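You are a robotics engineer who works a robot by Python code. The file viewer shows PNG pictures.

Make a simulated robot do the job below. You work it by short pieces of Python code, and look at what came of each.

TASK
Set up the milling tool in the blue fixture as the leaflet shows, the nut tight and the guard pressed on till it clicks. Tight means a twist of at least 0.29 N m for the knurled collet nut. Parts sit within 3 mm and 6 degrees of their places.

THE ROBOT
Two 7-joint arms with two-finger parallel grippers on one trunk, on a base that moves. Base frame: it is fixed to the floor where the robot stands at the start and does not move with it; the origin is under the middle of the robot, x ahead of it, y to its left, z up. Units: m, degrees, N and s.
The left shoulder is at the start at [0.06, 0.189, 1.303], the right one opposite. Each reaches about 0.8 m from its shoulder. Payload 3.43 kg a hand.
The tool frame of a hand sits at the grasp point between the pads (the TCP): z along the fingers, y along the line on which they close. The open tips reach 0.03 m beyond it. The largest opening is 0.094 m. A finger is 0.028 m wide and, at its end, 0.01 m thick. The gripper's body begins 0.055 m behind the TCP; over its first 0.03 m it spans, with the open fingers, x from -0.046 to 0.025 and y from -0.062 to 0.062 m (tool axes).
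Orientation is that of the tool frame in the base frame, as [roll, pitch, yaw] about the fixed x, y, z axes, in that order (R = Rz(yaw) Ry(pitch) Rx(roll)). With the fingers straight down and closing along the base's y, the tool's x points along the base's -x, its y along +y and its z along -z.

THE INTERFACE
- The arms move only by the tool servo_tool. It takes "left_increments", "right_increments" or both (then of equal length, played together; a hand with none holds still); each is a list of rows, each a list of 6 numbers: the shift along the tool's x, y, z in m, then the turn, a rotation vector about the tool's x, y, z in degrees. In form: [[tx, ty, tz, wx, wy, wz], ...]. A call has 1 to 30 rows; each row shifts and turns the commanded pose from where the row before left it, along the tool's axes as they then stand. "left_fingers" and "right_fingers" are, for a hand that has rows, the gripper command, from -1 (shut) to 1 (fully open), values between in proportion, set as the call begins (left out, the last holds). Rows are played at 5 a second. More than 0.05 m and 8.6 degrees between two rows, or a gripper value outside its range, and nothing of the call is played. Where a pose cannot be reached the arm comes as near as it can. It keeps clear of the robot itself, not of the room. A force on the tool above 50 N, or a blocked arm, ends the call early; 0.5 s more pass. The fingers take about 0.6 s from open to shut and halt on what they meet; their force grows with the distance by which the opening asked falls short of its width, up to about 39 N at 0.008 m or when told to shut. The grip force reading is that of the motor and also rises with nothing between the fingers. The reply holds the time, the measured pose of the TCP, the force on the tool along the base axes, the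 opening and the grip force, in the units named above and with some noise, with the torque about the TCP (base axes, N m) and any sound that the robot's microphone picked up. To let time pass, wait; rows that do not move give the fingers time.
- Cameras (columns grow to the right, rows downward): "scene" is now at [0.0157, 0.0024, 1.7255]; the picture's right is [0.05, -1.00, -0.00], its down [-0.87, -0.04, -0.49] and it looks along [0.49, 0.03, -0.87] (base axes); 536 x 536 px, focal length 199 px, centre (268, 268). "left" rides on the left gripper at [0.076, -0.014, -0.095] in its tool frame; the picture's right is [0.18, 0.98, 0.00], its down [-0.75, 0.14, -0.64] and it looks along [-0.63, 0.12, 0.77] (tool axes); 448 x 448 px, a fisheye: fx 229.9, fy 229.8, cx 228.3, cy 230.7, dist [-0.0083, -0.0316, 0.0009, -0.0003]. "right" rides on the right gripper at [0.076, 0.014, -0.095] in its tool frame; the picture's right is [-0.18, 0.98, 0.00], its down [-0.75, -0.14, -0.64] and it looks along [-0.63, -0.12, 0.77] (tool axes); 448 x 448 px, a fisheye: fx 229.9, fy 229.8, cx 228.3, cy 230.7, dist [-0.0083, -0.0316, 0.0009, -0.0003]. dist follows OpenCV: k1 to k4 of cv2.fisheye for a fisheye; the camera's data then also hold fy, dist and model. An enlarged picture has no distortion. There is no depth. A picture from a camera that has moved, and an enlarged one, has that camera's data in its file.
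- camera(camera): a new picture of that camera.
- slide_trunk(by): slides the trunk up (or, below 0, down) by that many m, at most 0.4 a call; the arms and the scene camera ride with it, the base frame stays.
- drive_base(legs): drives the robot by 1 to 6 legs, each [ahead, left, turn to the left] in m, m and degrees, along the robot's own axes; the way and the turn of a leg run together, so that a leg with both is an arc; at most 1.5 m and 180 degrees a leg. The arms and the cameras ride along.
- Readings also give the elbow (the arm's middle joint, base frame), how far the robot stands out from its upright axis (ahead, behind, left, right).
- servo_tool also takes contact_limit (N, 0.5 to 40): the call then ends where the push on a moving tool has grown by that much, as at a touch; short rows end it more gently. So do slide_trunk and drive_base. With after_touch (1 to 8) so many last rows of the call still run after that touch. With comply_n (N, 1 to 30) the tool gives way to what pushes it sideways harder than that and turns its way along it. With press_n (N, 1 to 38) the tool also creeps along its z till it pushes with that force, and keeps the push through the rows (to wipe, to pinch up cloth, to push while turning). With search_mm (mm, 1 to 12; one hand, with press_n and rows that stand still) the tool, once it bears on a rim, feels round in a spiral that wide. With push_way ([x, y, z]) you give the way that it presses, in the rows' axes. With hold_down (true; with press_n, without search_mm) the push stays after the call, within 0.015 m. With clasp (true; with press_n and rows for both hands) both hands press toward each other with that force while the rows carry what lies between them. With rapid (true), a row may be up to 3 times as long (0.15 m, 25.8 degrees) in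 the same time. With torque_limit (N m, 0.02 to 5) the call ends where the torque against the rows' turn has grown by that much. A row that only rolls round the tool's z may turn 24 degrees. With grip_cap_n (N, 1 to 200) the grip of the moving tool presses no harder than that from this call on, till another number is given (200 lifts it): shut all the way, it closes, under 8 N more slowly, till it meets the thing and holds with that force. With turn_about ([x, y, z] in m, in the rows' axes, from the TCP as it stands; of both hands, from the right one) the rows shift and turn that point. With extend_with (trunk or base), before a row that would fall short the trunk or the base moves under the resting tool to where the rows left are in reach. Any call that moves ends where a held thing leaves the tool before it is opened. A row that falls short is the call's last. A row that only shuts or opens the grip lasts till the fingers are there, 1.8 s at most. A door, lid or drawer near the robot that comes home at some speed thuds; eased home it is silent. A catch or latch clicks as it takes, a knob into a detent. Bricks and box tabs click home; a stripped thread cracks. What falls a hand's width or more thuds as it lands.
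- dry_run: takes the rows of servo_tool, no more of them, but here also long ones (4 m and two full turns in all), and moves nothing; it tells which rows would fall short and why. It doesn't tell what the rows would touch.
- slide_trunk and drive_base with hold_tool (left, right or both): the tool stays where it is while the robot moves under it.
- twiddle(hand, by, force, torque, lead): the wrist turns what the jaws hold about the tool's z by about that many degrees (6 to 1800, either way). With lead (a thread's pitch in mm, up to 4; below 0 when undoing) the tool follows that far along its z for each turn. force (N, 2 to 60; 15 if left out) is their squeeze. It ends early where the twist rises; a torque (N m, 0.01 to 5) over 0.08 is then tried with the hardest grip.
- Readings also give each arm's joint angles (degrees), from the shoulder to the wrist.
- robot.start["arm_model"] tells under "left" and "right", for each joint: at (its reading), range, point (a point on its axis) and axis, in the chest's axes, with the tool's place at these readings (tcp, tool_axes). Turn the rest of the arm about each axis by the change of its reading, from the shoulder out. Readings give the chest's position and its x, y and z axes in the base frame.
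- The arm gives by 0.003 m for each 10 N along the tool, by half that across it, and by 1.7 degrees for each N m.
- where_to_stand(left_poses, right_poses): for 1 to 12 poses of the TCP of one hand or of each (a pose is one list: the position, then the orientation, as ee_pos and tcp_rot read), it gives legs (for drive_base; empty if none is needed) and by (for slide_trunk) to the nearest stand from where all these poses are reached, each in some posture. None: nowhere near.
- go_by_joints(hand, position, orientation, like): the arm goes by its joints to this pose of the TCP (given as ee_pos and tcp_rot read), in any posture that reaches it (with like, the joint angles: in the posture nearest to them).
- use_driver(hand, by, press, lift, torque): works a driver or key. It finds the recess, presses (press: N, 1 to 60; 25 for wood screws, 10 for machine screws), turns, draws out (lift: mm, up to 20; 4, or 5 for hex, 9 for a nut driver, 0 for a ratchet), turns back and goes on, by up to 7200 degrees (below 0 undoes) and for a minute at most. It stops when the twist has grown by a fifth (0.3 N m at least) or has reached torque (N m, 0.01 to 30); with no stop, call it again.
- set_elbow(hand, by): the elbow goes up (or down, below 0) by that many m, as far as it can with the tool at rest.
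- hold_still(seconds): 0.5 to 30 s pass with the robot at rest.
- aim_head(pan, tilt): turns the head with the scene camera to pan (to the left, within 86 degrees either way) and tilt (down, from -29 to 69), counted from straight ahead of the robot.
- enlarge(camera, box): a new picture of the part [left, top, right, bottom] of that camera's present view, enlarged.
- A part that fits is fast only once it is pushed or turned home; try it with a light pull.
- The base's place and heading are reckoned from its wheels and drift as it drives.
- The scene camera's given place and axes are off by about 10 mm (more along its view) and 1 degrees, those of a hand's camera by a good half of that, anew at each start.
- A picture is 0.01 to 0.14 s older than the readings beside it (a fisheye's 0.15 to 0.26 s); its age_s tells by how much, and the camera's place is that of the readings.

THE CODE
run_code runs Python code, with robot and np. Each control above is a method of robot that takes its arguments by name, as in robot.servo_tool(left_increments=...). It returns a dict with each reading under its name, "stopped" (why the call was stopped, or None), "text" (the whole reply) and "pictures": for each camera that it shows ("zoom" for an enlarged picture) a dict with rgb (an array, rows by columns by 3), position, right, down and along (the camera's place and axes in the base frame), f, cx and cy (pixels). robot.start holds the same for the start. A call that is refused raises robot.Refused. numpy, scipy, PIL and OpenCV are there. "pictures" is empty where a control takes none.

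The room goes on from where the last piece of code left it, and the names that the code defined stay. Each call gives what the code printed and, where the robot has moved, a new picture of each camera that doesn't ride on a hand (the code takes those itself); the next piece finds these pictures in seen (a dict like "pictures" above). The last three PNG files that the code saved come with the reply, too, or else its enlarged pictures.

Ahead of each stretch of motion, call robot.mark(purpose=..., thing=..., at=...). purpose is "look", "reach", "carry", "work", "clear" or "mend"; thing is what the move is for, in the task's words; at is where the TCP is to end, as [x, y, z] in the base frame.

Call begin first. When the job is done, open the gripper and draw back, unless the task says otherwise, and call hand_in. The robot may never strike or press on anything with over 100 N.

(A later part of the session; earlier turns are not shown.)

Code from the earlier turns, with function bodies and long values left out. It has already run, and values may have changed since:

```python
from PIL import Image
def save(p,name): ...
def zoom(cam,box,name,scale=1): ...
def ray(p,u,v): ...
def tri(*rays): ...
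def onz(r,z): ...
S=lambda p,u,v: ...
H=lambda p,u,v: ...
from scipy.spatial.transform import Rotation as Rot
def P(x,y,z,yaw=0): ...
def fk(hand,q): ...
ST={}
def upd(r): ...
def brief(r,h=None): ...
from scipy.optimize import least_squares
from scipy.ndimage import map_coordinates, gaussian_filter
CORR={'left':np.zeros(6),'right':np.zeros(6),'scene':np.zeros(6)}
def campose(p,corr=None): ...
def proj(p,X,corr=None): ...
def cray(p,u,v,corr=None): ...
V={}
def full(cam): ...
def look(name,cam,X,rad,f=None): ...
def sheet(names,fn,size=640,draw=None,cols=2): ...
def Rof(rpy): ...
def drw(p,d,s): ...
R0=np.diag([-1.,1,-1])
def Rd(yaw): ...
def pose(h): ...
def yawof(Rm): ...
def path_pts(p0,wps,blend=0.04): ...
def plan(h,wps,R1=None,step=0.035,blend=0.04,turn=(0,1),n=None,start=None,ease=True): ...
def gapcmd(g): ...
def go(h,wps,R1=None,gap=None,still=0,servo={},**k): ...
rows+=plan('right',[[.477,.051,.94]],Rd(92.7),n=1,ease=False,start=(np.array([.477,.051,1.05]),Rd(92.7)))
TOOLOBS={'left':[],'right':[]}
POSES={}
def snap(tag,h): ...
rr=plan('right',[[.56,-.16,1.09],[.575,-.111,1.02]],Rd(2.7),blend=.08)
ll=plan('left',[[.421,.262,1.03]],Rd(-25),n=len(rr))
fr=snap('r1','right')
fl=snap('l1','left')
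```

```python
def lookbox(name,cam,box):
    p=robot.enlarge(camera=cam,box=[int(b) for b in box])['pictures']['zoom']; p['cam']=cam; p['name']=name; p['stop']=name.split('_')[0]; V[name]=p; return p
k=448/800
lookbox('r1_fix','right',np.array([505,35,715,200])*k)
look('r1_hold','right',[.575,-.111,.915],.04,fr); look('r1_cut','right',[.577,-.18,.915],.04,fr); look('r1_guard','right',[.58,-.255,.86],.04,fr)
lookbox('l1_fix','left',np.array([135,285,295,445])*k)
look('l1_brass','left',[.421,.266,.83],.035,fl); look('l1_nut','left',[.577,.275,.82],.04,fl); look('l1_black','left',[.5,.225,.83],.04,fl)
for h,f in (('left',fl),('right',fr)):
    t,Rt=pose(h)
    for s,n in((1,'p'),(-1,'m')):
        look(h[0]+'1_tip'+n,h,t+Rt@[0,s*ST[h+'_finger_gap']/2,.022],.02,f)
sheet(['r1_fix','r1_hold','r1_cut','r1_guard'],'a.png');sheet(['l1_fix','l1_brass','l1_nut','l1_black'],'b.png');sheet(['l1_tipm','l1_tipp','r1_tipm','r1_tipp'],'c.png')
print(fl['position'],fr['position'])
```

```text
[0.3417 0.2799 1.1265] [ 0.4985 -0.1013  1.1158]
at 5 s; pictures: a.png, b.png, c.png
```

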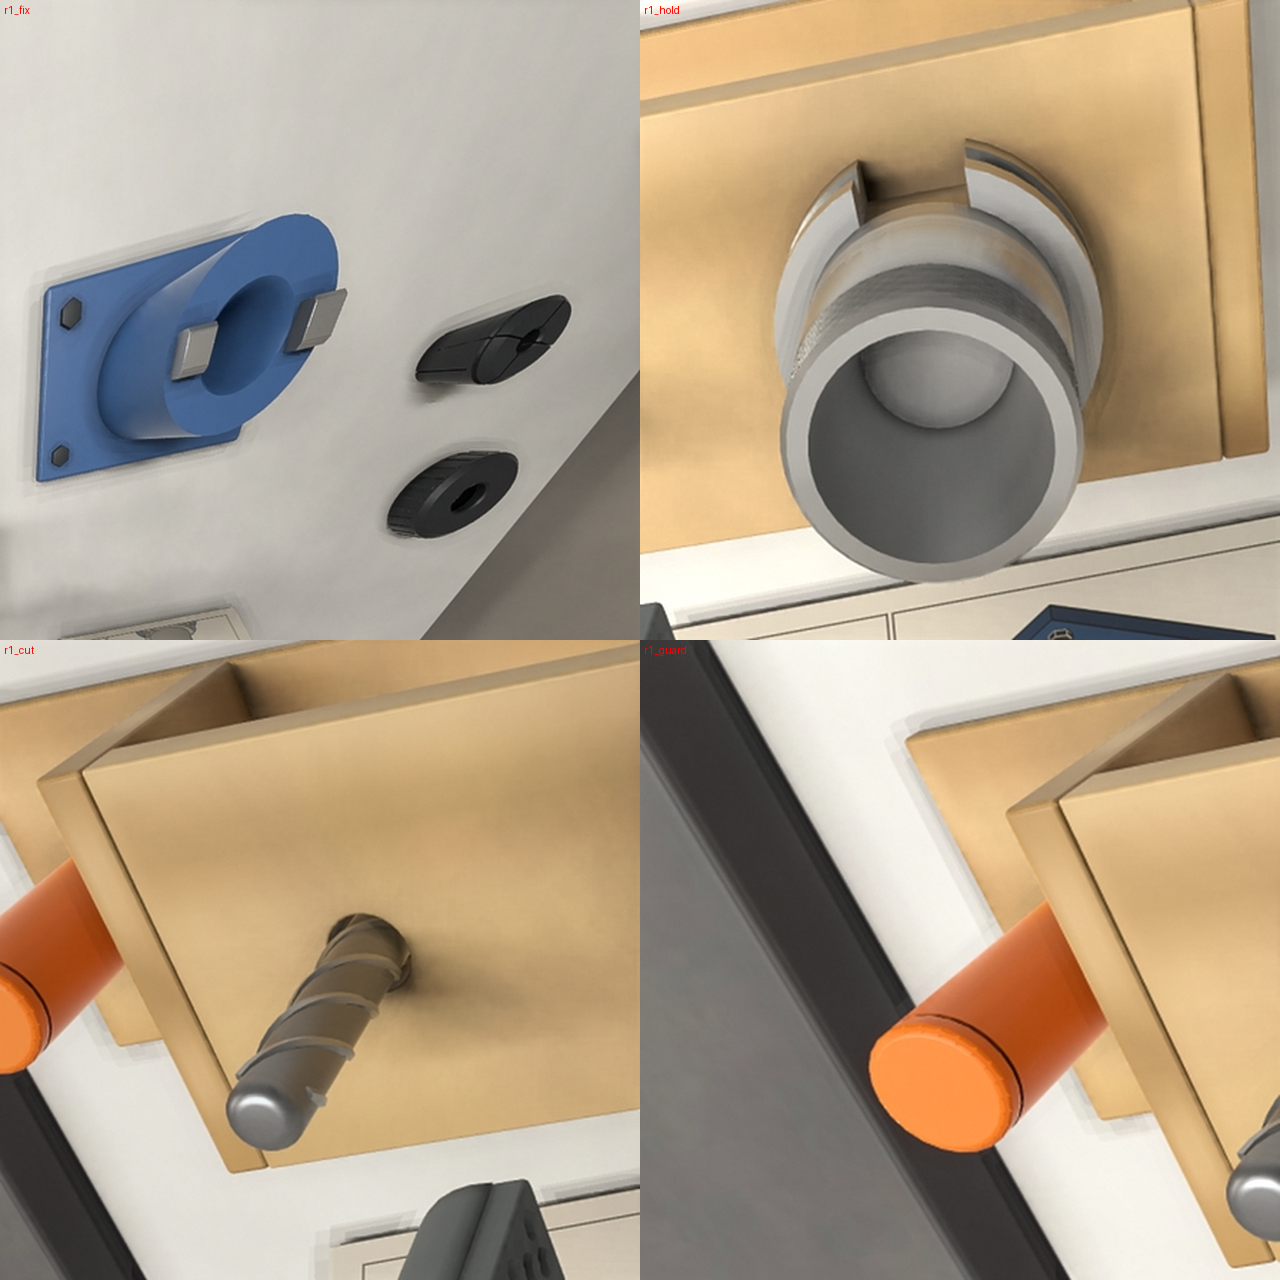

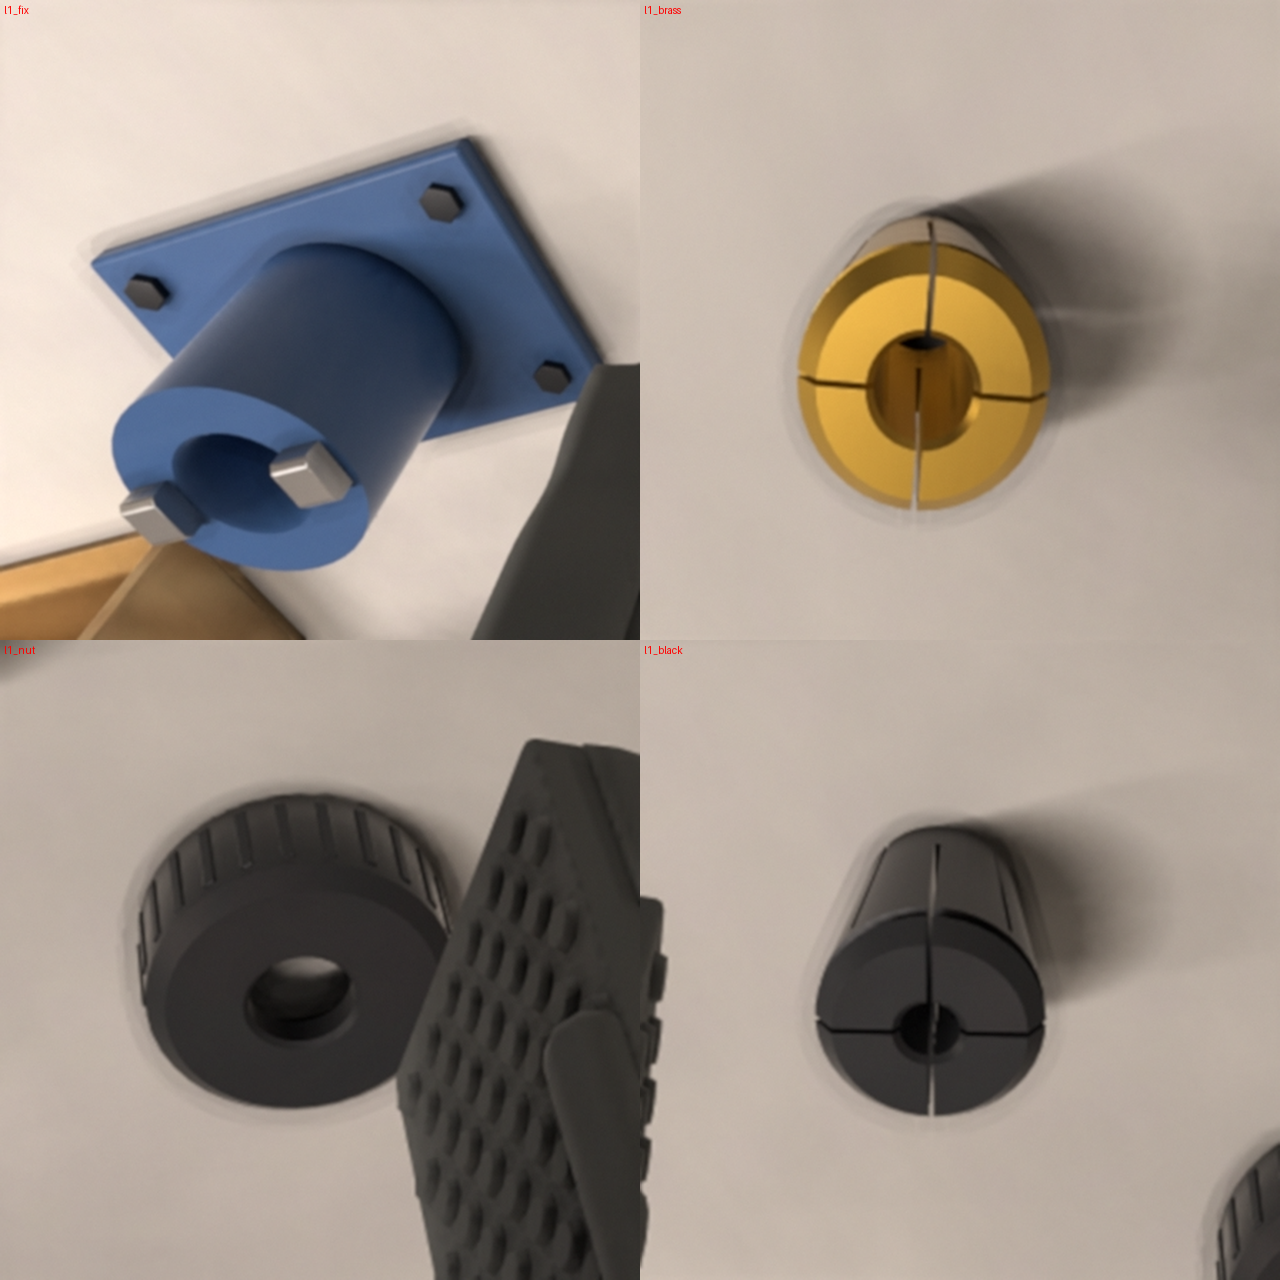

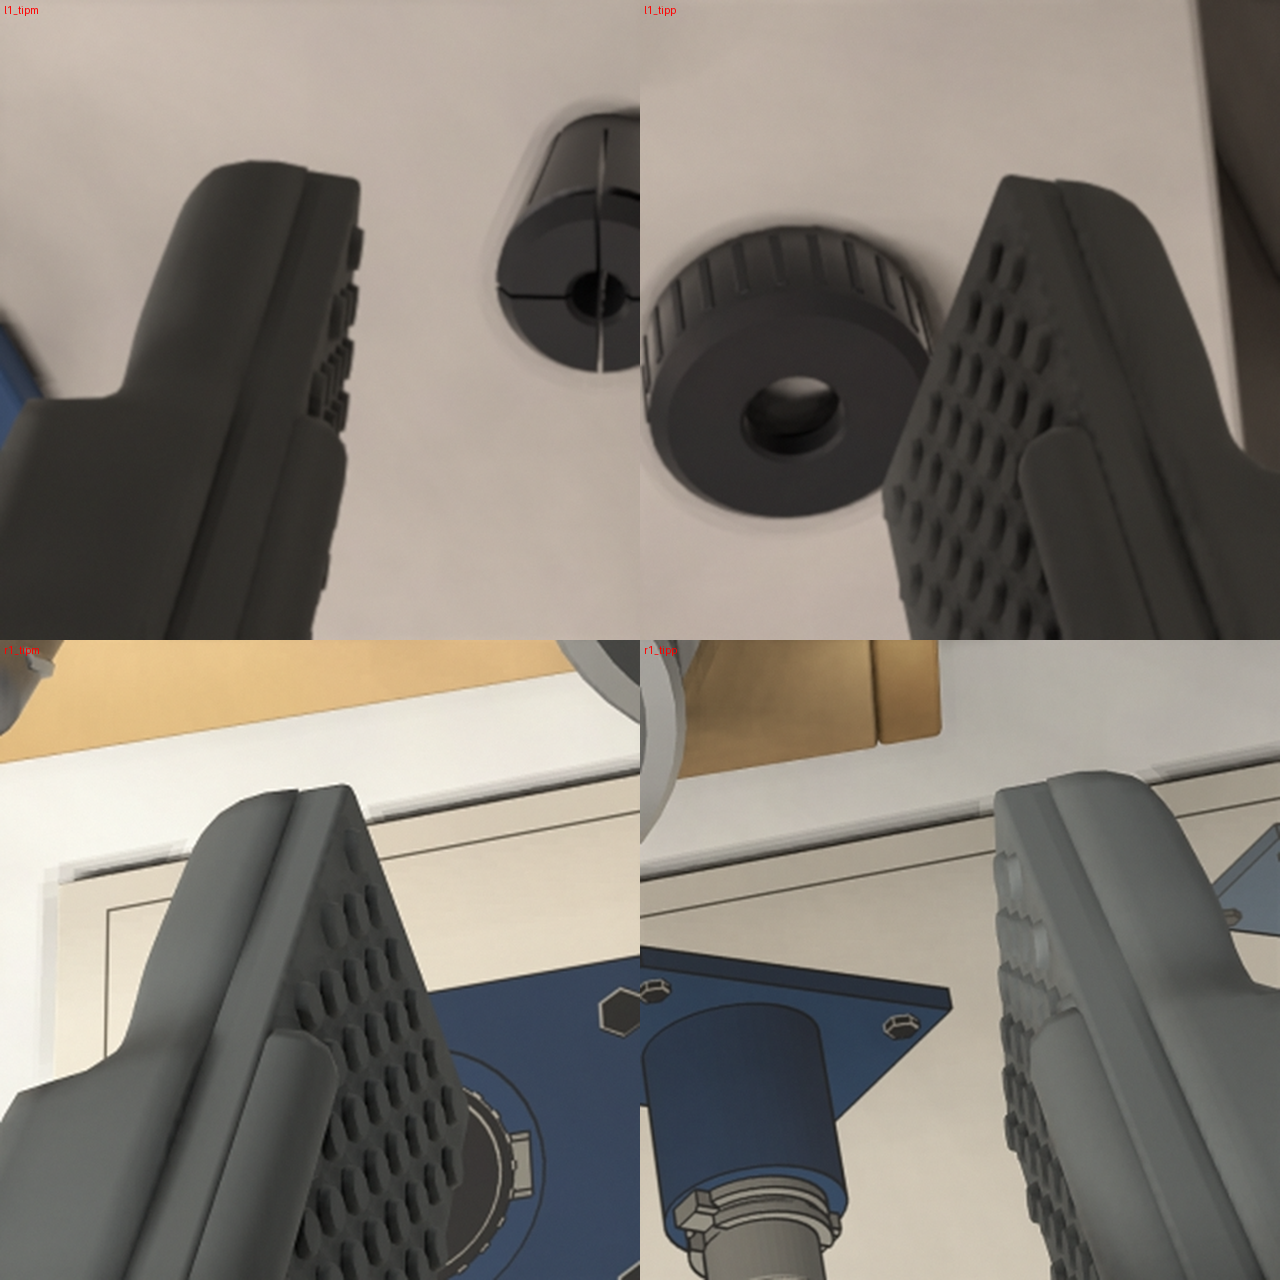

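```python
PT=[]   # (view, point, u, v, sigma px native)
def addp(view,d,ox=0,oy=0,size=640,sig=1.5):
    W=V[view]['rgb'].shape[1]
    for n,(u,v) in d.items(): PT.append((view,n,(u-ox)*W/size-.5,(v-oy)*W/size-.5,sig*W/size))
addp('s0_fix',dict(bFL=(119,237),bFR=(470,239),bNL=(107,440),bNR=(471,442),kL=(196,217),kR=(370,219),fix=(286,231)))
addp('l0_fix',dict(bNR=(881,257),bNL=(1170,304),bFL=(1166,485),kR=(899,421),kL=(1048,444),fix=(978,423)),ox=640)
addp('r0_fix',dict(bNR=(351,1154),bNL=(481,1125),bFR=(318,1220),kR=(464,1201),kL=(535,1185)),oy=640)
addp('r1_fix',dict(bNR=(71,314),bFR=(61,456),kR=(200,350),kL=(326,316)))
addp('l1_fix',dict(bNR=(144,293),bNL=(439,204),bFL=(550,378),kL=(297,482),kR=(143,517)))
addp('s0_hold',dict(hold=(295,233),cut=(595,235),rNL=(77,466),rFL=(68,234),rB=(56,595)),sig=2)
addp('l0_hold',dict(hold=(943,1044),rNL=(1203,879)),ox=640,oy=640,sig=2)
addp('r0_hold',dict(hold=(341,1041),rNL=(433,806),rB=(246,712)),oy=640,sig=2)
addp('r1_hold',dict(hold=(932,447),rFL=(1269,452)),ox=640,sig=2)
addp('s0_cut',dict(cut=(815,187),guard=(1044,306),rNR=(944,421),rBR=(1075,549),chole=(774,300)),ox=640,sig=2)
addp('r0_cut',dict(cut=(1166,1080),chole=(1039,957)),ox=640,oy=640,sig=3)
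addp('r1_cut',dict(cut=(259,1113),rNR=(37,781),chole=(369,953)),oy=640,sig=3)
addp('r1_guard',dict(guard=(935,1094),rNR=(1005,813),rBR=(905,740)),ox=640,oy=640,sig=2.5)
addp('l0_brass',dict(brass=(308,371))); addp('s0_brass',dict(brass=(270,915)),oy=640); addp('l1_brass',dict(brass=(923,390)),ox=640)
addp('l0_nut',dict(nut=(951,351)),ox=640); addp('s0_nut',dict(nut=(914,931),black=(1045,1171)),ox=640,oy=640); addp('l1_nut',dict(nut=(301,1001)),oy=640)
addp('l1_black',dict(black=(930,1028)),ox=640,oy=640)
addp('r1_fix',dict(black=(527,341),nut=(472,496)),sig=2)
# finger tip corners: (view, sign y, sign x, u, v)
TIP=[]
def addt(view,sy,sx,u,v):
    W=V[view]['rgb'].shape[1]; TIP.append((view,sy,sx,u*W/640-.5,v*W/640-.5))
addt('l0_tipm',-1,1,388,198);addt('l0_tipm',-1,-1,395,515);addt('l0_tipp',1,1,386,175);addt('l0_tipp',1,-1,227,492)
addt('r0_tipm',-1,1,343,138);addt('r0_tipm',-1,-1,492,464);addt('r0_tipp',1,1,340,158);addt('r0_tipp',1,-1,323,478)
addt('l1_tipm',-1,1,360,179);addt('l1_tipp',1,1,365,174);addt('l1_tipp',1,-1,240,493)
addt('r1_tipm',-1,1,349,143);addt('r1_tipm',-1,-1,469,470);addt('r1_tipp',1,1,354,151)
XP=dict(bFL=[.51,.103,.823],bFR=[.514,.002,.823],bNL=[.445,.1,.823],bNR=[.45,0,.823],kL=[.476,.074,.904],kR=[.479,.028,.904],fix=[.477,.051,.896],hold=[.575,-.111,.94],cut=[.577,-.18,.94],chole=[.577,-.18,.888],guard=[.58,-.25,.88],rNL=[.537,-.066,.888],rFL=[.6,-.06,.888],rB=[.54,-.06,.81],rNR=[.545,-.23,.888],rBR=[.55,-.28,.81],brass=[.421,.266,.842],nut=[.577,.275,.827],black=[.5,.225,.842])
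XP={k:np.array(v,float) for k,v in XP.items()}
RAD={}; EDG=[]  # (view, point, radname, uv array)
def nomtool(h):
    s=-1 if h=='left' else 1
    Rn=np.array([[-s*.1835,.983,0],[-.754,-s*.1408,-.6415],[-.6306,-s*.1177,.767]]).T
    u,_,vt=np.linalg.svd(Rn); return np.array([.0763,s*.0143,-.095]),u@vt
def toolview(p):
    q=dict(p); t,Rn=nomtool(p['cam']); q['position']=t;q['right'],q['down'],q['along']=Rn.T; return q
STOPC={}; FG=np.array([.013,.03,0.])
SAMEZ=[('bFL','bFR'),('bFL','bNL'),('bFL','bNR'),('kL','kR'),('brass','black'),('rNL','rFL'),('rNL','rNR'),('rNL','chole'),('rB','rBR')]
EXTRA=[]
def vcorr(p,C=None,SC=None):
    C=C or CORR; SC=STOPC if SC is None else SC
    return C[p['cam']]+SC.get(p['stop'],np.zeros(6))
def ba(verbose=True,spos=.0007,srot=.07):
    global FG
    names=list(XP); rn=list(RAD); cams=list(CORR)
    stops=sorted({V[o[0]]['stop'] for o in PT}|{V[o[0]]['stop'] for o in EDG})
    x0=np.concatenate([XP[n] for n in names]+[[RAD[n] for n in rn]]+[CORR[c] for c in cams]+[STOPC.get(s,np.zeros(6)) for s in stops]+[FG])
    def un(x):
        i=0;X={n:x[i+3*k:i+3*k+3] for k,n in enumerate(names)};i+=3*len(names)
        Rr={n:x[i+k] for k,n in enumerate(rn)};i+=len(rn)
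        C={c:x[i+6*k:i+6*k+6] for k,c in enumerate(cams)};i+=18
        SC={s:x[i+6*k:i+6*k+6] for k,s in enumerate(stops)};i+=6*len(stops)
        return X,Rr,C,SC,x[i:]
    TV={o[0]:toolview(V[o[0]]) for o in TIP}
    def res(x,lab=None):
        X,Rr,C,SC,fg=un(x);out=[];cache={}
        def cp(vn):
            s=V[vn]['stop']
            if s not in cache: cache[s]=campose(V[vn],vcorr(V[vn],C,SC))
            return cache[s]
        for vn,n,u,v,sg in PT:
            p=V[vn];t,Rc=cp(vn);Y=(X[n]-t)@Rc
            e=np.array([p['cx']+p['f']*Y[0]/Y[2]-u,p['cy']+p['f']*Y[1]/Y[2]-v])/sg;out.append(e)
            if lab is not None: lab.append((vn,n,np.linalg.norm(e)))
        for vn,n,rname,uv in EDG:
            p=V[vn];t,Rc=cp(vn);d=np.c_[(uv[:,0]-p['cx'])/p['f'],(uv[:,1]-p['cy'])/p['f'],np.ones(len(uv))]@Rc.T
            Q=t+d*((X[n][2]-t[2])/d[:,2])[:,None]; e=np.hypot(*(Q[:,:2]-X[n][:2]).T)-Rr[rname]
            sg=np.linalg.norm(X[n]-t)*0.0004*np.sqrt(len(uv)/6); out.append(e/sg)
            if lab is not None: lab.append((vn,rname,np.linalg.norm(e/sg)/np.sqrt(6)))
        for vn,sy,sx,u,v in TIP:
            p=TV[vn];g=POSES[p['stop']][2]
            e=(proj(p,np.array([sx*fg[0],sy*(g/2+fg[2]),fg[1]]),C[p['cam']])[0]-[u,v])/2.0;out.append(e)
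            if lab is not None: lab.append((vn,'tip',np.linalg.norm(e)))
        out.append((fg-[.013,.03,0.0005])/[.002,.001,.001])
        for c in cams: out.append(C[c]/(np.r_[[.008]*3,[np.radians(.8)]*3] if c=='scene' else np.r_[[.004]*3,[np.radians(.5)]*3]))
        for s in stops: out.append(SC[s]/np.r_[[spos]*3,[np.radians(srot)]*3])
        out.append([(X[a][2]-X[b][2])/.0002 for a,b in SAMEZ if a in X and b in X])
        out.append(((X['kL']+X['kR'])/2-X['fix'])[:2]/.0002);out.append(((X['bFL']+X['bFR']+X['bNL']+X['bNR'])/4-X['fix'])[:2]/.0002)
        for f_ in EXTRA: out.append(np.atleast_1d(f_(X,Rr)))
        return np.concatenate(out)
    s=least_squares(res,x0,x_scale=.001,loss='soft_l1',f_scale=2,max_nfev=30)
    X,Rr,C,SC,FG=un(s.x);XP.update(X);RAD.update(Rr);CORR.update(C);STOPC.update(SC)
    sd=np.sqrt(np.diag(np.linalg.pinv(s.jac.T@s.jac)));Xs,Rs,Cs,_,_=un(sd)
    if verbose:
        lab=[];res(s.x,lab);print('cost',round(s.cost,1),'n',len(s.fun),'worst',[(a,b,round(c,1)) for a,b,c in sorted(lab,key=lambda t:-t[2])[:6]])
        for n in names:
            if verbose is True or n in verbose: print(' ',n,XP[n],(Xs[n]*1000).round(1))
        print(' rad',{k:round(v*1000,2) for k,v in RAD.items()},'fg',FG)
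        for c in cams: print(' ',c,(CORR[c][:3]*1000).round(1),np.degrees(CORR[c][3:]).round(2),'sd',(Cs[c][:3]*1000).round(1),np.degrees(Cs[c][3:]).round(2))
        print(' stops',{k:(v[:3]*1000).round(1).tolist() for k,v in STOPC.items()})
ba()
```

```text
cost 48.3 n 216 worst [('l1_fix', 'kR', np.float64(4.5)), ('r0_fix', 'kL', np.float64(2.1)), ('l1_fix', 'kL', np.float64(2.0)), ('l0_fix', 'kL', np.float64(2.0)), ('r1_fix', 'kR', np.float64(1.9)), ('l0_fix', 'kR', np.float64(1.8))]
  bFL [0.5077 0.0966 0.8147] [1.1 0.7 1.7]
  bFR [ 0.5116 -0.007   0.8148] [1.1 0.8 1.7]
  bNL [0.4439 0.0942 0.8148] [1.  0.7 1.7]
  bNR [ 0.4483 -0.0095  0.8147] [1.  0.7 1.7]
  kL [0.4765 0.0671 0.896 ] [0.9 0.7 1.5]
  kR [0.4784 0.0199 0.8959] [1.  0.7 1.5]
  fix [0.4776 0.0434 0.8872] [1.  0.7 1.7]
  hold [ 0.5734 -0.1206  0.9354] [1.  0.7 1.5]
  cut [ 0.5761 -0.1944  0.9363] [1.  0.7 1.6]
  chole [ 0.5769 -0.1946  0.8793] [1.1 0.8 1.5]
  guard [ 0.5793 -0.2652  0.8787] [1.2 1.3 2.1]
  rNL [ 0.537  -0.0714  0.8792] [1.  0.7 1.5]
  rFL [ 0.6066 -0.0688  0.8792] [1.1 0.8 1.5]
  rB [ 0.5368 -0.0712  0.8054] [1.2 0.9 1.7]
  rNR [ 0.5438 -0.236   0.8792] [1.  0.9 1.5]
  rBR [ 0.5458 -0.2886  0.8054] [1.3 1.1 1.7]
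  brass [0.4165 0.2613 0.8405] [1.  0.8 1.8]
  nut [0.5746 0.2716 0.8239] [1.3 0.9 2. ]
  black [0.4963 0.2206 0.8404] [1.1 0.8 1.8]
 rad {} fg [0.0137 0.0299 0.0008]
  left [-2.4 -5.9 -3.1] [-0.08 -0.   -0.02] sd [0.4 0.8 1.1] [0.18 0.14 0.09]
  right [-3.  -2.1  1. ] [ 0.48 -0.73 -0.05] sd [0.3 0.8 1.1] [0.21 0.12 0.08]
  scene [ 10.8   7.9 -12.1] [-0.16  0.4   0.12] sd [3.  3.6 2.1] [0.23 0.18 0.11]
 stops {'l0': [-0.4, -0.2, 0.2], 'l1': [1.2, 0.4, 0.4], 'r0': [0.0, 0.7, 0.2], 'r1': [-0.4, -1.4, -1.2], 's0': [0.1, 0.1, -0.1]}
at 5 s; pictures: none, as the robot has not moved
```

```python
def vproj(p,X): return proj(p,X,vcorr(p))
def vray(p,u,v): return cray(p,u,v,vcorr(p))
def R640(vn,u,v,ox=0,oy=0,size=640):
    p=V[vn];W=p['rgb'].shape[1];return vray(p,(u-ox)*W/size-.5,(v-oy)*W/size-.5)
def circ(c,r,a): return np.c_[c[0]+r*np.cos(a),c[1]+r*np.sin(a),np.full(len(a),c[2])]
def edges(vn,c,r,ks=(6,3,2),arcs=None,fixr=False,N=72,sm=.8,thr=2.0):
    p=V[vn];img=np.dstack([gaussian_filter(p['rgb'][:,:,i].astype(float),sm) for i in range(3)]);W=img.shape[1]
    a=np.linspace(0,2*np.pi,N,endpoint=False)
    if arcs: a=np.concatenate([np.radians(np.arange(s,e,360/N)) for s,e in arcs])
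    c=np.array(c,float);t,Rc=campose(p,vcorr(p))
    for k in ks:
        uv=vproj(p,circ(c,r,a));tg=vproj(p,circ(c,r,a+.01))-uv;nn=np.c_[tg[:,1],-tg[:,0]];nn/=np.linalg.norm(nn,axis=1)[:,None]
        s=np.arange(-k-1,k+1.01,.25);pts=uv[:,None]+s[None,:,None]*nn[:,None]
        pr_=np.stack([map_coordinates(img[:,:,i],[pts[...,1],pts[...,0]],order=3,mode='nearest') for i in range(3)],-1)
        g=np.linalg.norm(pr_[:,8:]-pr_[:,:-8],axis=2);ss=s[4:-4];j=g.argmax(1)
        ok=(j>0)&(j<len(ss)-1)&(g.max(1)>thr*2)&(uv.min(1)>3)&(uv.max(1)<W-3)
        E=(uv+ss[j][:,None]*nn)[ok]
        d=np.c_[(E[:,0]-p['cx'])/p['f'],(E[:,1]-p['cy'])/p['f'],np.ones(len(E))]@Rc.T;Q=(t+d*((c[2]-t[2])/d[:,2])[:,None])[:,:2]
        px=np.linalg.norm(c-t)/p['f']
        f=lambda x:(np.hypot(*(Q-x[:2]).T)-(r if fixr else x[2]))/px
        o=least_squares(f,[c[0],c[1],r],x_scale=.001,loss='cauchy',f_scale=.5);c[:2]=o.x[:2]
        if not fixr:r=o.x[2]
        inl=np.abs(f(o.x))<1.0
    return c,r,E[inl],len(a)
SHOW={}
def adde(vn,n,rname,r=None,**k):
    global EDG
    c,r_,E,N=edges(vn,XP[n],r or RAD[rname],**k)
    EDG=[e for e in EDG if not(e[0]==vn and e[2]==rname and e[1]==n)]+[(vn,n,rname,E)];RAD.setdefault(rname,r_)
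    print(vn,rname,'d',((c-XP[n])[:2]*1000).round(1),'r',round(r_*1000,2),len(E),'/',N)
def drawE(p,d,s):
    for vn,n,rname,E in EDG:
        if vn==p['name']:
            for u,v in (E+.5)*s: d.ellipse([u-1,v-1,u+1,v+1],fill=(0,255,0))
for vn in ['s0_fix','l0_fix','r1_fix','l1_fix','r0_fix']:
    adde(vn,'fix','fixo',.0315); adde(vn,'fix','fixi',.016)
for vn in ['r1_hold','r0_hold','l0_hold','s0_hold']:
    adde(vn,'hold','holdi',.0132)
for vn in ['l1_brass','l0_brass']:
    adde(vn,'brass','brassi',.0059)
sheet(['s0_fix','l0_fix','r1_fix','l1_fix'],'a.png',draw=drawE);sheet(['r1_hold','r0_hold','l0_hold','s0_hold','l1_brass','l0_brass'],'b.png',draw=drawE,cols=3,size=512)
```

```text
s0_fix fixo d [-0.3  0.1] r 31.91 70 / 72
s0_fix fixi d [-0.  0.] r 17.3 50 / 72
l0_fix fixo d [0.4 0. ] r 31.94 58 / 72
l0_fix fixi d [ 0.6 -0.2] r 17.26 63 / 72
r1_fix fixo d [0.6 0.1] r 31.91 60 / 72
r1_fix fixi d [0.6 0.3] r 17.41 58 / 72
l1_fix fixo d [1.3 0.3] r 31.87 58 / 72
l1_fix fixi d [1.4 0.2] r 17.35 56 / 72
r0_fix fixo d [0.6 0.9] r 31.96 62 / 72
r0_fix fixi d [0.5 1.4] r 17.27 61 / 72
r1_hold holdi d [ 1.9 -0.4] r 14.62 14 / 72
r0_hold holdi d [1.  0.2] r 16.16 72 / 72
l0_hold holdi d [ 1.2 -0.3] r 16.07 72 / 72
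s0_hold holdi d [ -6818.7 -28845.5] r 29654.16 0 / 72
l1_brass brassi d [ 0.1 -0.1] r 6.25 48 / 72
l0_brass brassi d [-0.1 -0.3] r 6.68 47 / 72
at 5 s; pictures: a.png, b.png
```

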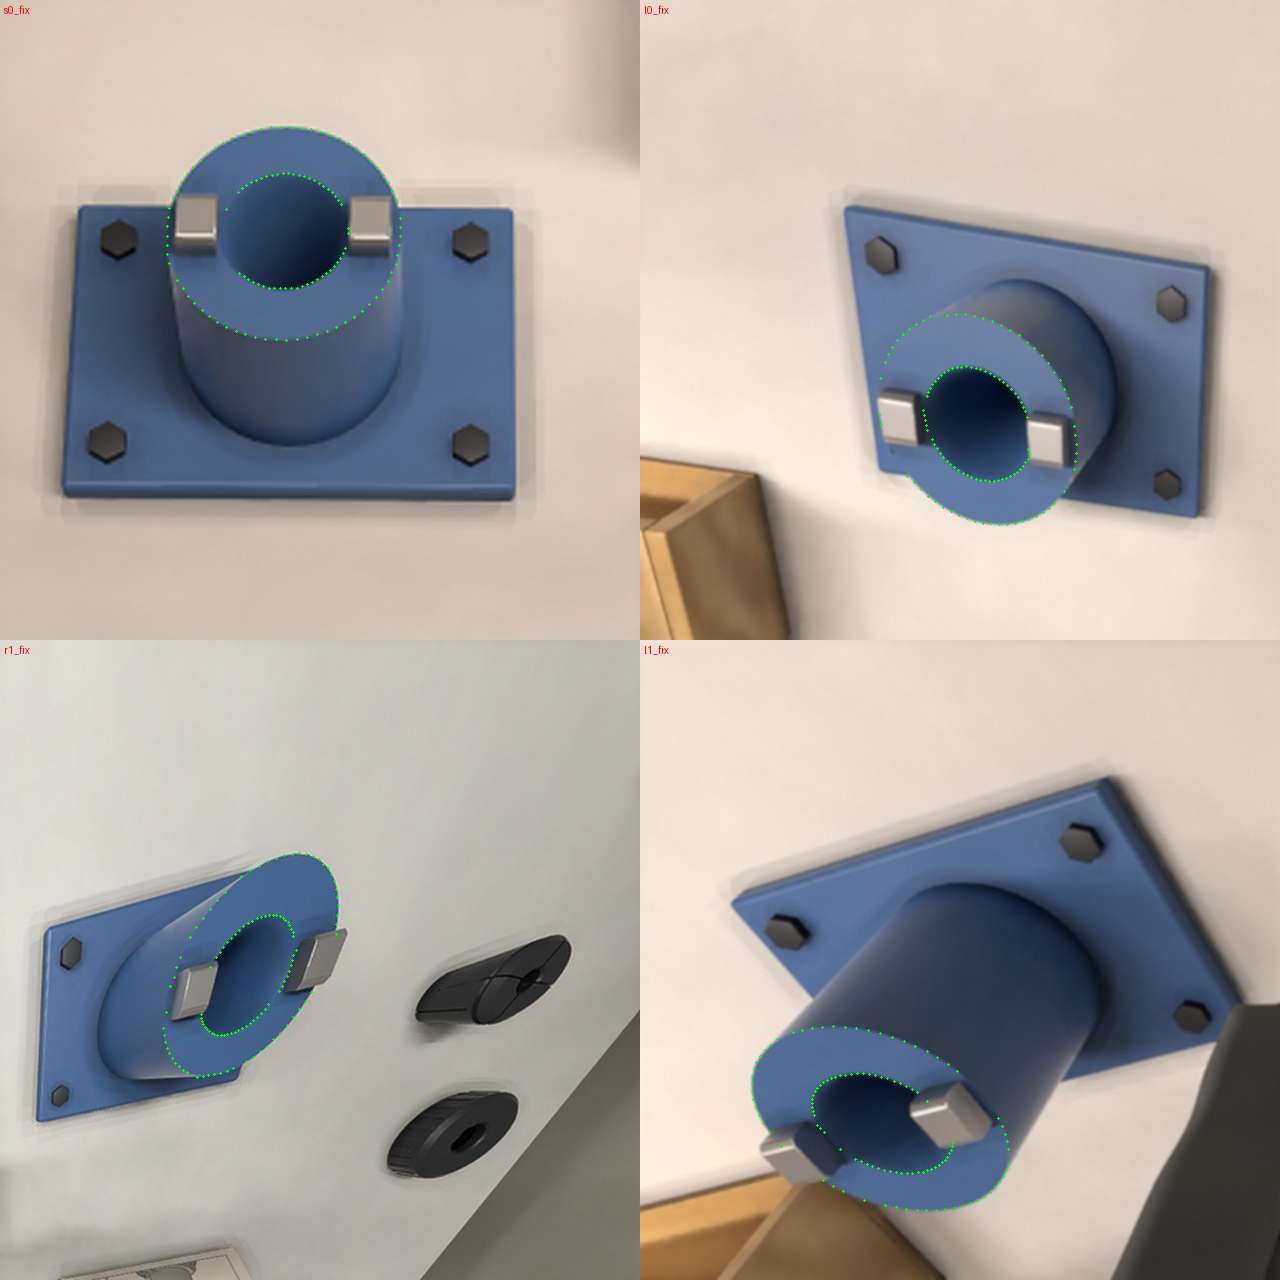

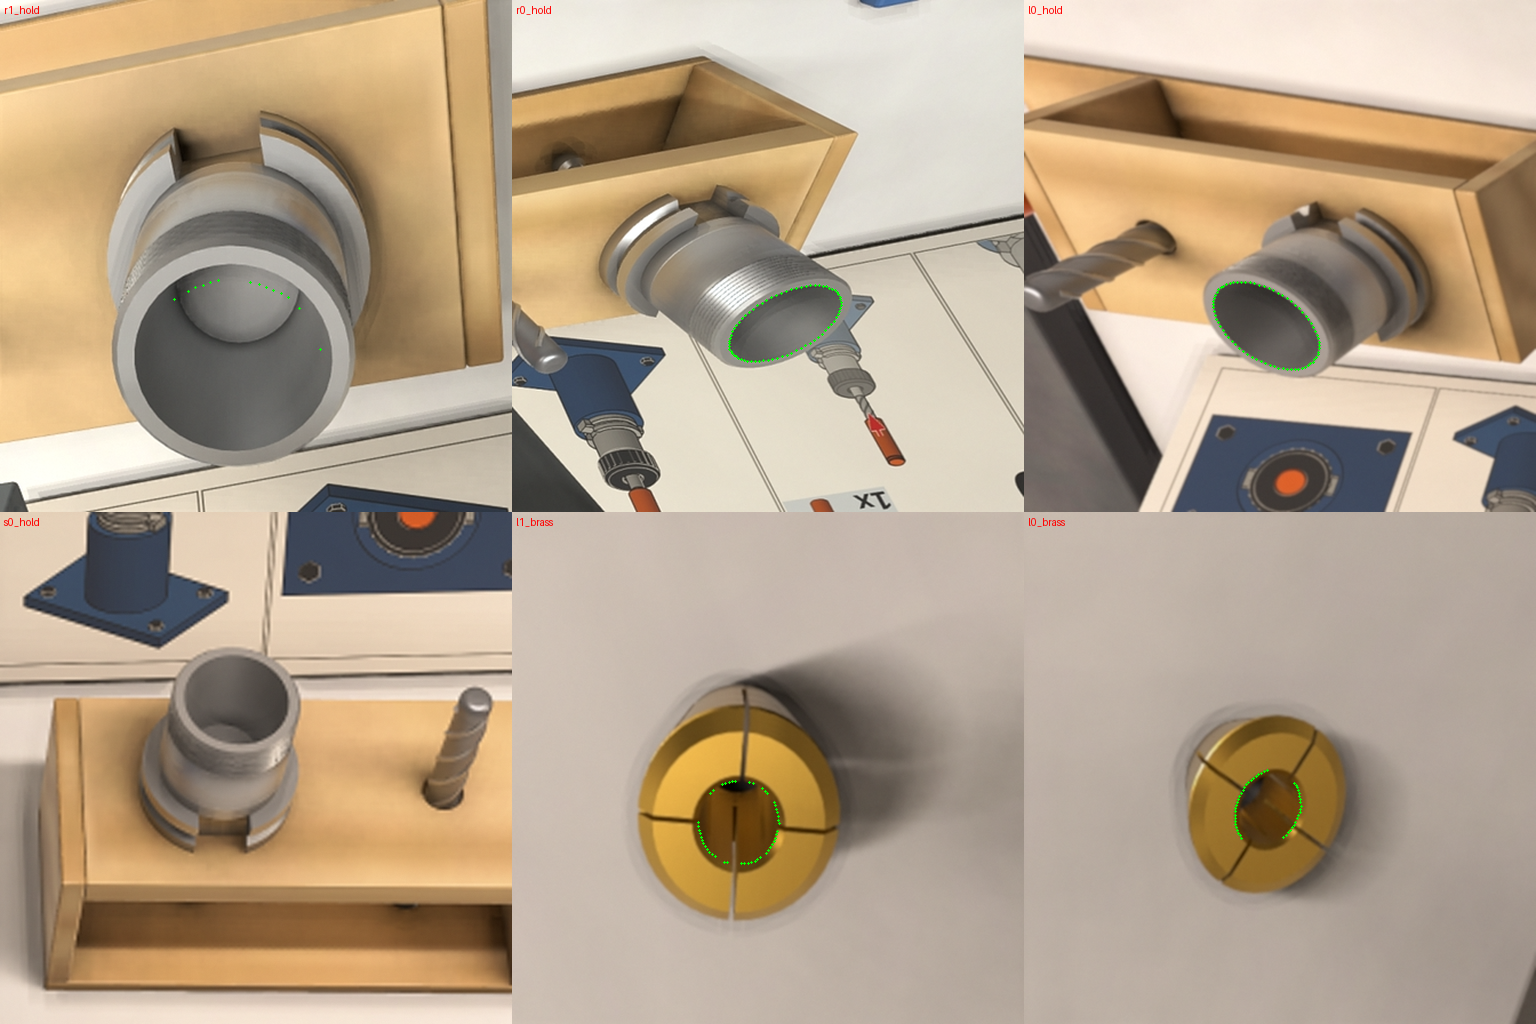

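```python
RAD['holdi']=.0161
for vn in ['r1_hold','r0_hold','l0_hold','s0_hold']:
    adde(vn,'hold','holdi',.0161,ks=(9,4,2) if vn[0]!='s' else (4,2,2))
RAD['brassi']=.007
for vn in ['l1_brass','l0_brass','s0_brass']:
    adde(vn,'brass','brassi',.007,ks=(4,3,2))
PT=[o for o in PT if not(o[1] in('hold','fix','brass') or (o[0]=='l1_fix' and o[1] in('kR','kL')))]
ba()
sheet(['r1_hold','r0_hold','l0_hold','s0_hold','l1_brass','l0_brass'],'b.png',draw=drawE,cols=3,size=512)
```

```text
r1_hold holdi d [ 0.9 -0.2] r 16.08 72 / 72
r0_hold holdi d [1.  0.2] r 16.16 72 / 72
l0_hold holdi d [ 1.2 -0.3] r 16.06 72 / 72
s0_hold holdi d [ 0.2 -0.1] r 16.12 72 / 72
l1_brass brassi d [ 0.3 -0.1] r 7.24 70 / 72
l0_brass brassi d [-0.   0.3] r 7.25 68 / 72
s0_brass brassi d [-0.4  0.4] r 7.22 54 / 72
cost 115.9 n 1270 worst [('r0_fix', 'fixi', np.float64(3.2)), ('r0_fix', 'fixo', np.float64(2.4)), ('r1_fix', 'fixo', np.float64(2.4)), ('r0_fix', 'kL', np.float64(2.2)), ('r1_fix', 'fixi', np.float64(1.9)), ('r1_fix', 'nut', np.float64(1.6))]
  bFL [0.5085 0.0965 0.8143] [0.9 0.6 1.5]
  bFR [ 0.5126 -0.007   0.8143] [0.9 0.6 1.5]
  bNL [0.4446 0.0942 0.8143] [0.8 0.6 1.5]
  bNR [ 0.4487 -0.0096  0.8142] [0.8 0.6 1.5]
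  kL [0.4774 0.0673 0.8957] [0.8 0.6 1.4]
  kR [0.4795 0.0201 0.8956] [0.8 0.6 1.4]
  fix [0.4786 0.0436 0.8872] [0.8 0.5 1.4]
  hold [ 0.5748 -0.1208  0.9353] [0.8 0.5 1.3]
  cut [ 0.5769 -0.1946  0.9362] [1.  0.6 1.5]
  chole [ 0.5777 -0.1947  0.879 ] [1.  0.7 1.4]
  guard [ 0.58   -0.2653  0.8787] [1.1 1.1 2.1]
  rNL [ 0.5378 -0.0715  0.8789] [0.9 0.6 1.4]
  rFL [ 0.6074 -0.0687  0.8789] [1.  0.6 1.5]
  rB [ 0.5376 -0.0714  0.8047] [1.  0.7 1.7]
  rNR [ 0.5445 -0.2362  0.8789] [0.9 0.7 1.4]
  rBR [ 0.5467 -0.289   0.8048] [1.  0.9 1.7]
  brass [0.4171 0.2616 0.8407] [0.8 0.7 1.5]
  nut [0.5751 0.2715 0.8244] [1.1 0.8 1.7]
  black [0.4968 0.2206 0.8406] [0.9 0.7 1.5]
 rad {'fixo': np.float64(31.91), 'fixi': np.float64(17.37), 'holdi': np.float64(16.12), 'brassi': np.float64(7.24)} fg [0.0137 0.0299 0.0008]
  left [-2.5 -6.3 -3.2] [-0.22 -0.    0.08] sd [0.3 0.7 1.1] [0.12 0.1  0.07]
  right [-3.  -2.5  1. ] [ 0.35 -0.72 -0.06] sd [0.3 0.7 1.1] [0.12 0.1  0.07]
  scene [ 10.1   3.4 -11.9] [-0.38  0.45  0.14] sd [2.4 2.7 1.8] [0.17 0.16 0.1 ]
 stops {'l0': [-0.5, -0.3, 0.4], 'l1': [1.3, 0.4, -0.1], 'r0': [0.0, 0.7, 0.6], 'r1': [-0.4, -1.1, -1.3], 's0': [0.1, 0.0, -0.1]}
at 5 s; pictures: b.png
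```

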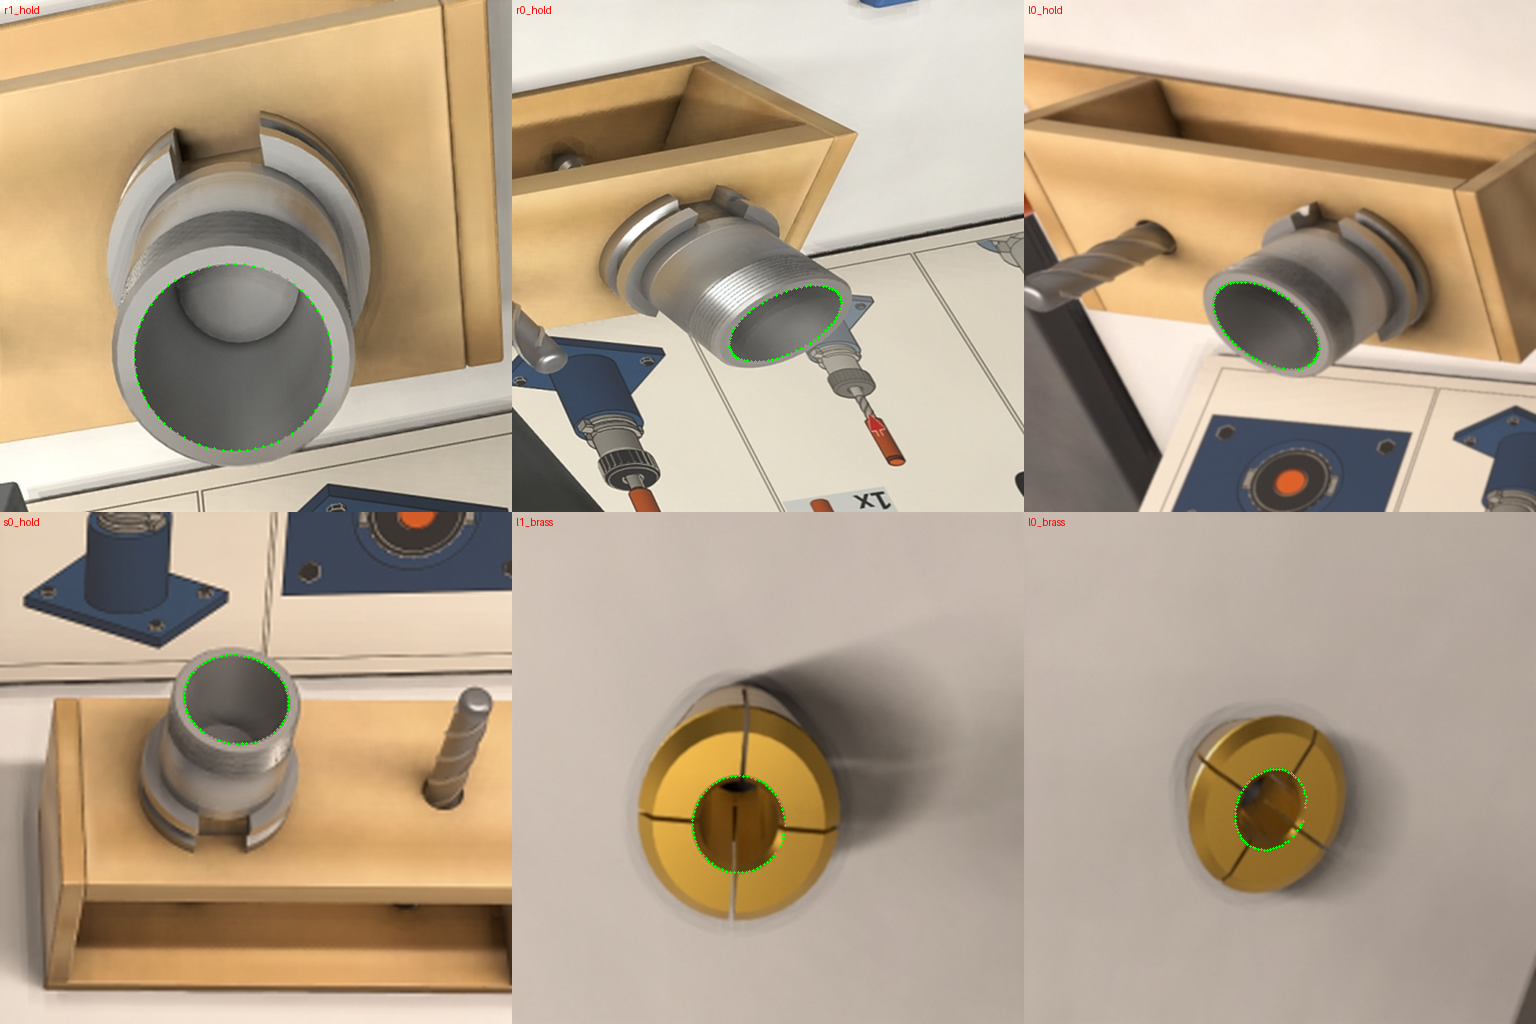

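```python
c=XP['hold']
def ang(p): return np.degrees(np.arctan2(p[1]-c[1],p[0]-c[0]))%360
a=tri(R640('r1_hold',851,187,640),R640('s0_hold',249,390),R640('r0_hold',217,899,0,640)); print('top corner', a)
for z,pts in ((.879,[(860,161),(966,139)]),(.895,[(852,188),(966,168)])):
    Q=[onz(R640('r1_hold',u,v,640),z) for u,v in pts]; print(z,Q,[ang(q) for q in Q],np.mean([ang(q) for q in Q])-180,np.linalg.norm(Q[0]-Q[1]),[np.hypot(*(q-c)[:2]) for q in Q], np.degrees(np.arctan2(-(Q[1]-Q[0])[0],(Q[1]-Q[0])[1])))
Q=[onz(R640('s0_hold',u,v),.879) for u,v in [(243,424),(308,425)]]; print([ang(q) for q in Q])
d=XP['bNL']+XP['bFL']-XP['bNR']-XP['bFR']; print('fixture yaw',np.degrees(np.arctan2(-d[0],d[1])))
print('key width',np.linalg.norm(onz(R640('l0_fix',1049,422,640),.896)-onz(R640('l0_fix',1047,467,640),.896)))
lookbox('r1_slot','right',[215,120,250,150]); sheet(['r1_slot'],'a.png',size=896)
```

```text
top corner (array([ 0.5568, -0.1234,  0.8832]), array([8.1, 8.7, 0.9]))
0.879 [array([ 0.5521, -0.1296,  0.879 ]), array([ 0.5512, -0.1133,  0.879 ])] [np.float64(201.3045419319202), np.float64(162.4863632885689)] 1.895452610244547 0.016321877216097548 [np.float64(0.024402014663100827), np.float64(0.024706679895725003)] 2.9042125254268143
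0.895 [array([ 0.5516, -0.1297,  0.895 ]), array([ 0.5512, -0.1132,  0.895 ])] [np.float64(201.00572541756313), np.float64(162.30471684185017)] 1.6552211297066606 0.016463945009551745 [np.float64(0.02488678966844846), np.float64(0.02480065136086673)] 1.372386237742413
[np.float64(163.39176063722297), np.float64(203.4604225495778)]
fixture yaw 2.3191881166747264
key width 0.014049293044193235
at 5 s; pictures: a.png
```

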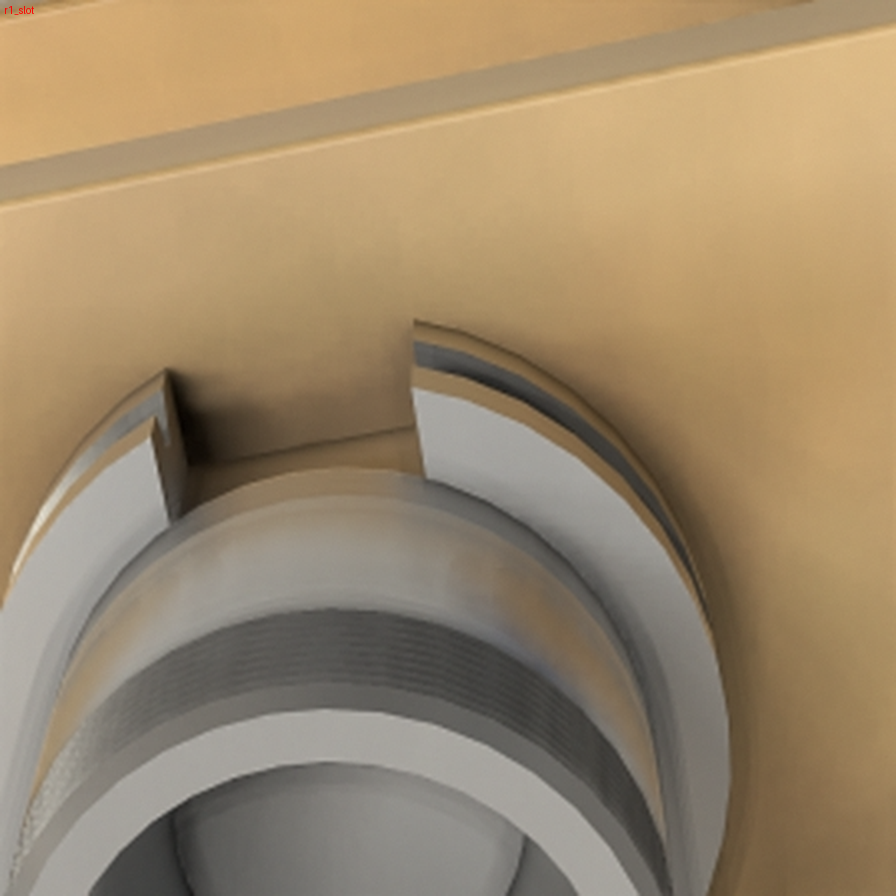

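```python
def est(tag):
    t,Rt,g,f=POSES[tag]; tc,Rc=campose(f,STOPC.get(tag,np.zeros(6))); tn,Rn=nomtool(f['cam']); Re=Rc@Rn.T
    return tc-Re@tn,Re
te,Re=est('r1'); print(te,yawof(Re),Rot.from_matrix(Re).as_euler('xyz',degrees=True))
G=np.array([XP['hold'][0],XP['hold'][1],.932])
robot.mark(purpose='reach',thing='tool holder',at=G.tolist())
r=go('right',[[G[0],G[1],.985],G],Rd(2.1),start=(te,pose('right')[1]),step=.02,blend=.03,still=1)
fr=snap('r2','right'); snap('l2','left')
look('r2_hold','right',XP['hold']-[0,0,.015],.035,fr); look('r2_cut','right',[.577,-.195,.915],.04,fr)
look('r2_guard','right',[.58,-.265,.86],.04,fr)
print(vproj(dict(fr,stop='r2'),[XP['fix'],XP['bNR'],XP['bFR']]))
Image.fromarray(fr['rgb']).resize((896,896),Image.LANCZOS).save('a.png')
adde('r2_hold','hold','holdi',ks=(12,4,2))
sheet(['r2_hold','r2_cut'],'b.png',draw=drawE)
```

```text
[ 0.5735 -0.1123  1.021 ] 2.8152250842327557 [-179.8307   -0.1191 -177.1851]
t 7.2 stopped: None
  right [0.5754, -0.1199, 0.9305] [-179.8, 0.0, -177.7] F [0.0, 0.8, 0.3] T [0.01, 0.03, 0.02] gap 0.0599 0.1
  > right joints allow a turn about the tool's z of: [160.0, -180.0]
[[428.713   75.2082]
 [335.7039  28.6825]
 [345.5066  87.1383]]
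r2_hold holdi d [-0.6  0.7] r 15.62 72 / 72
at 7 s; pictures: scene, a.png, b.png
```

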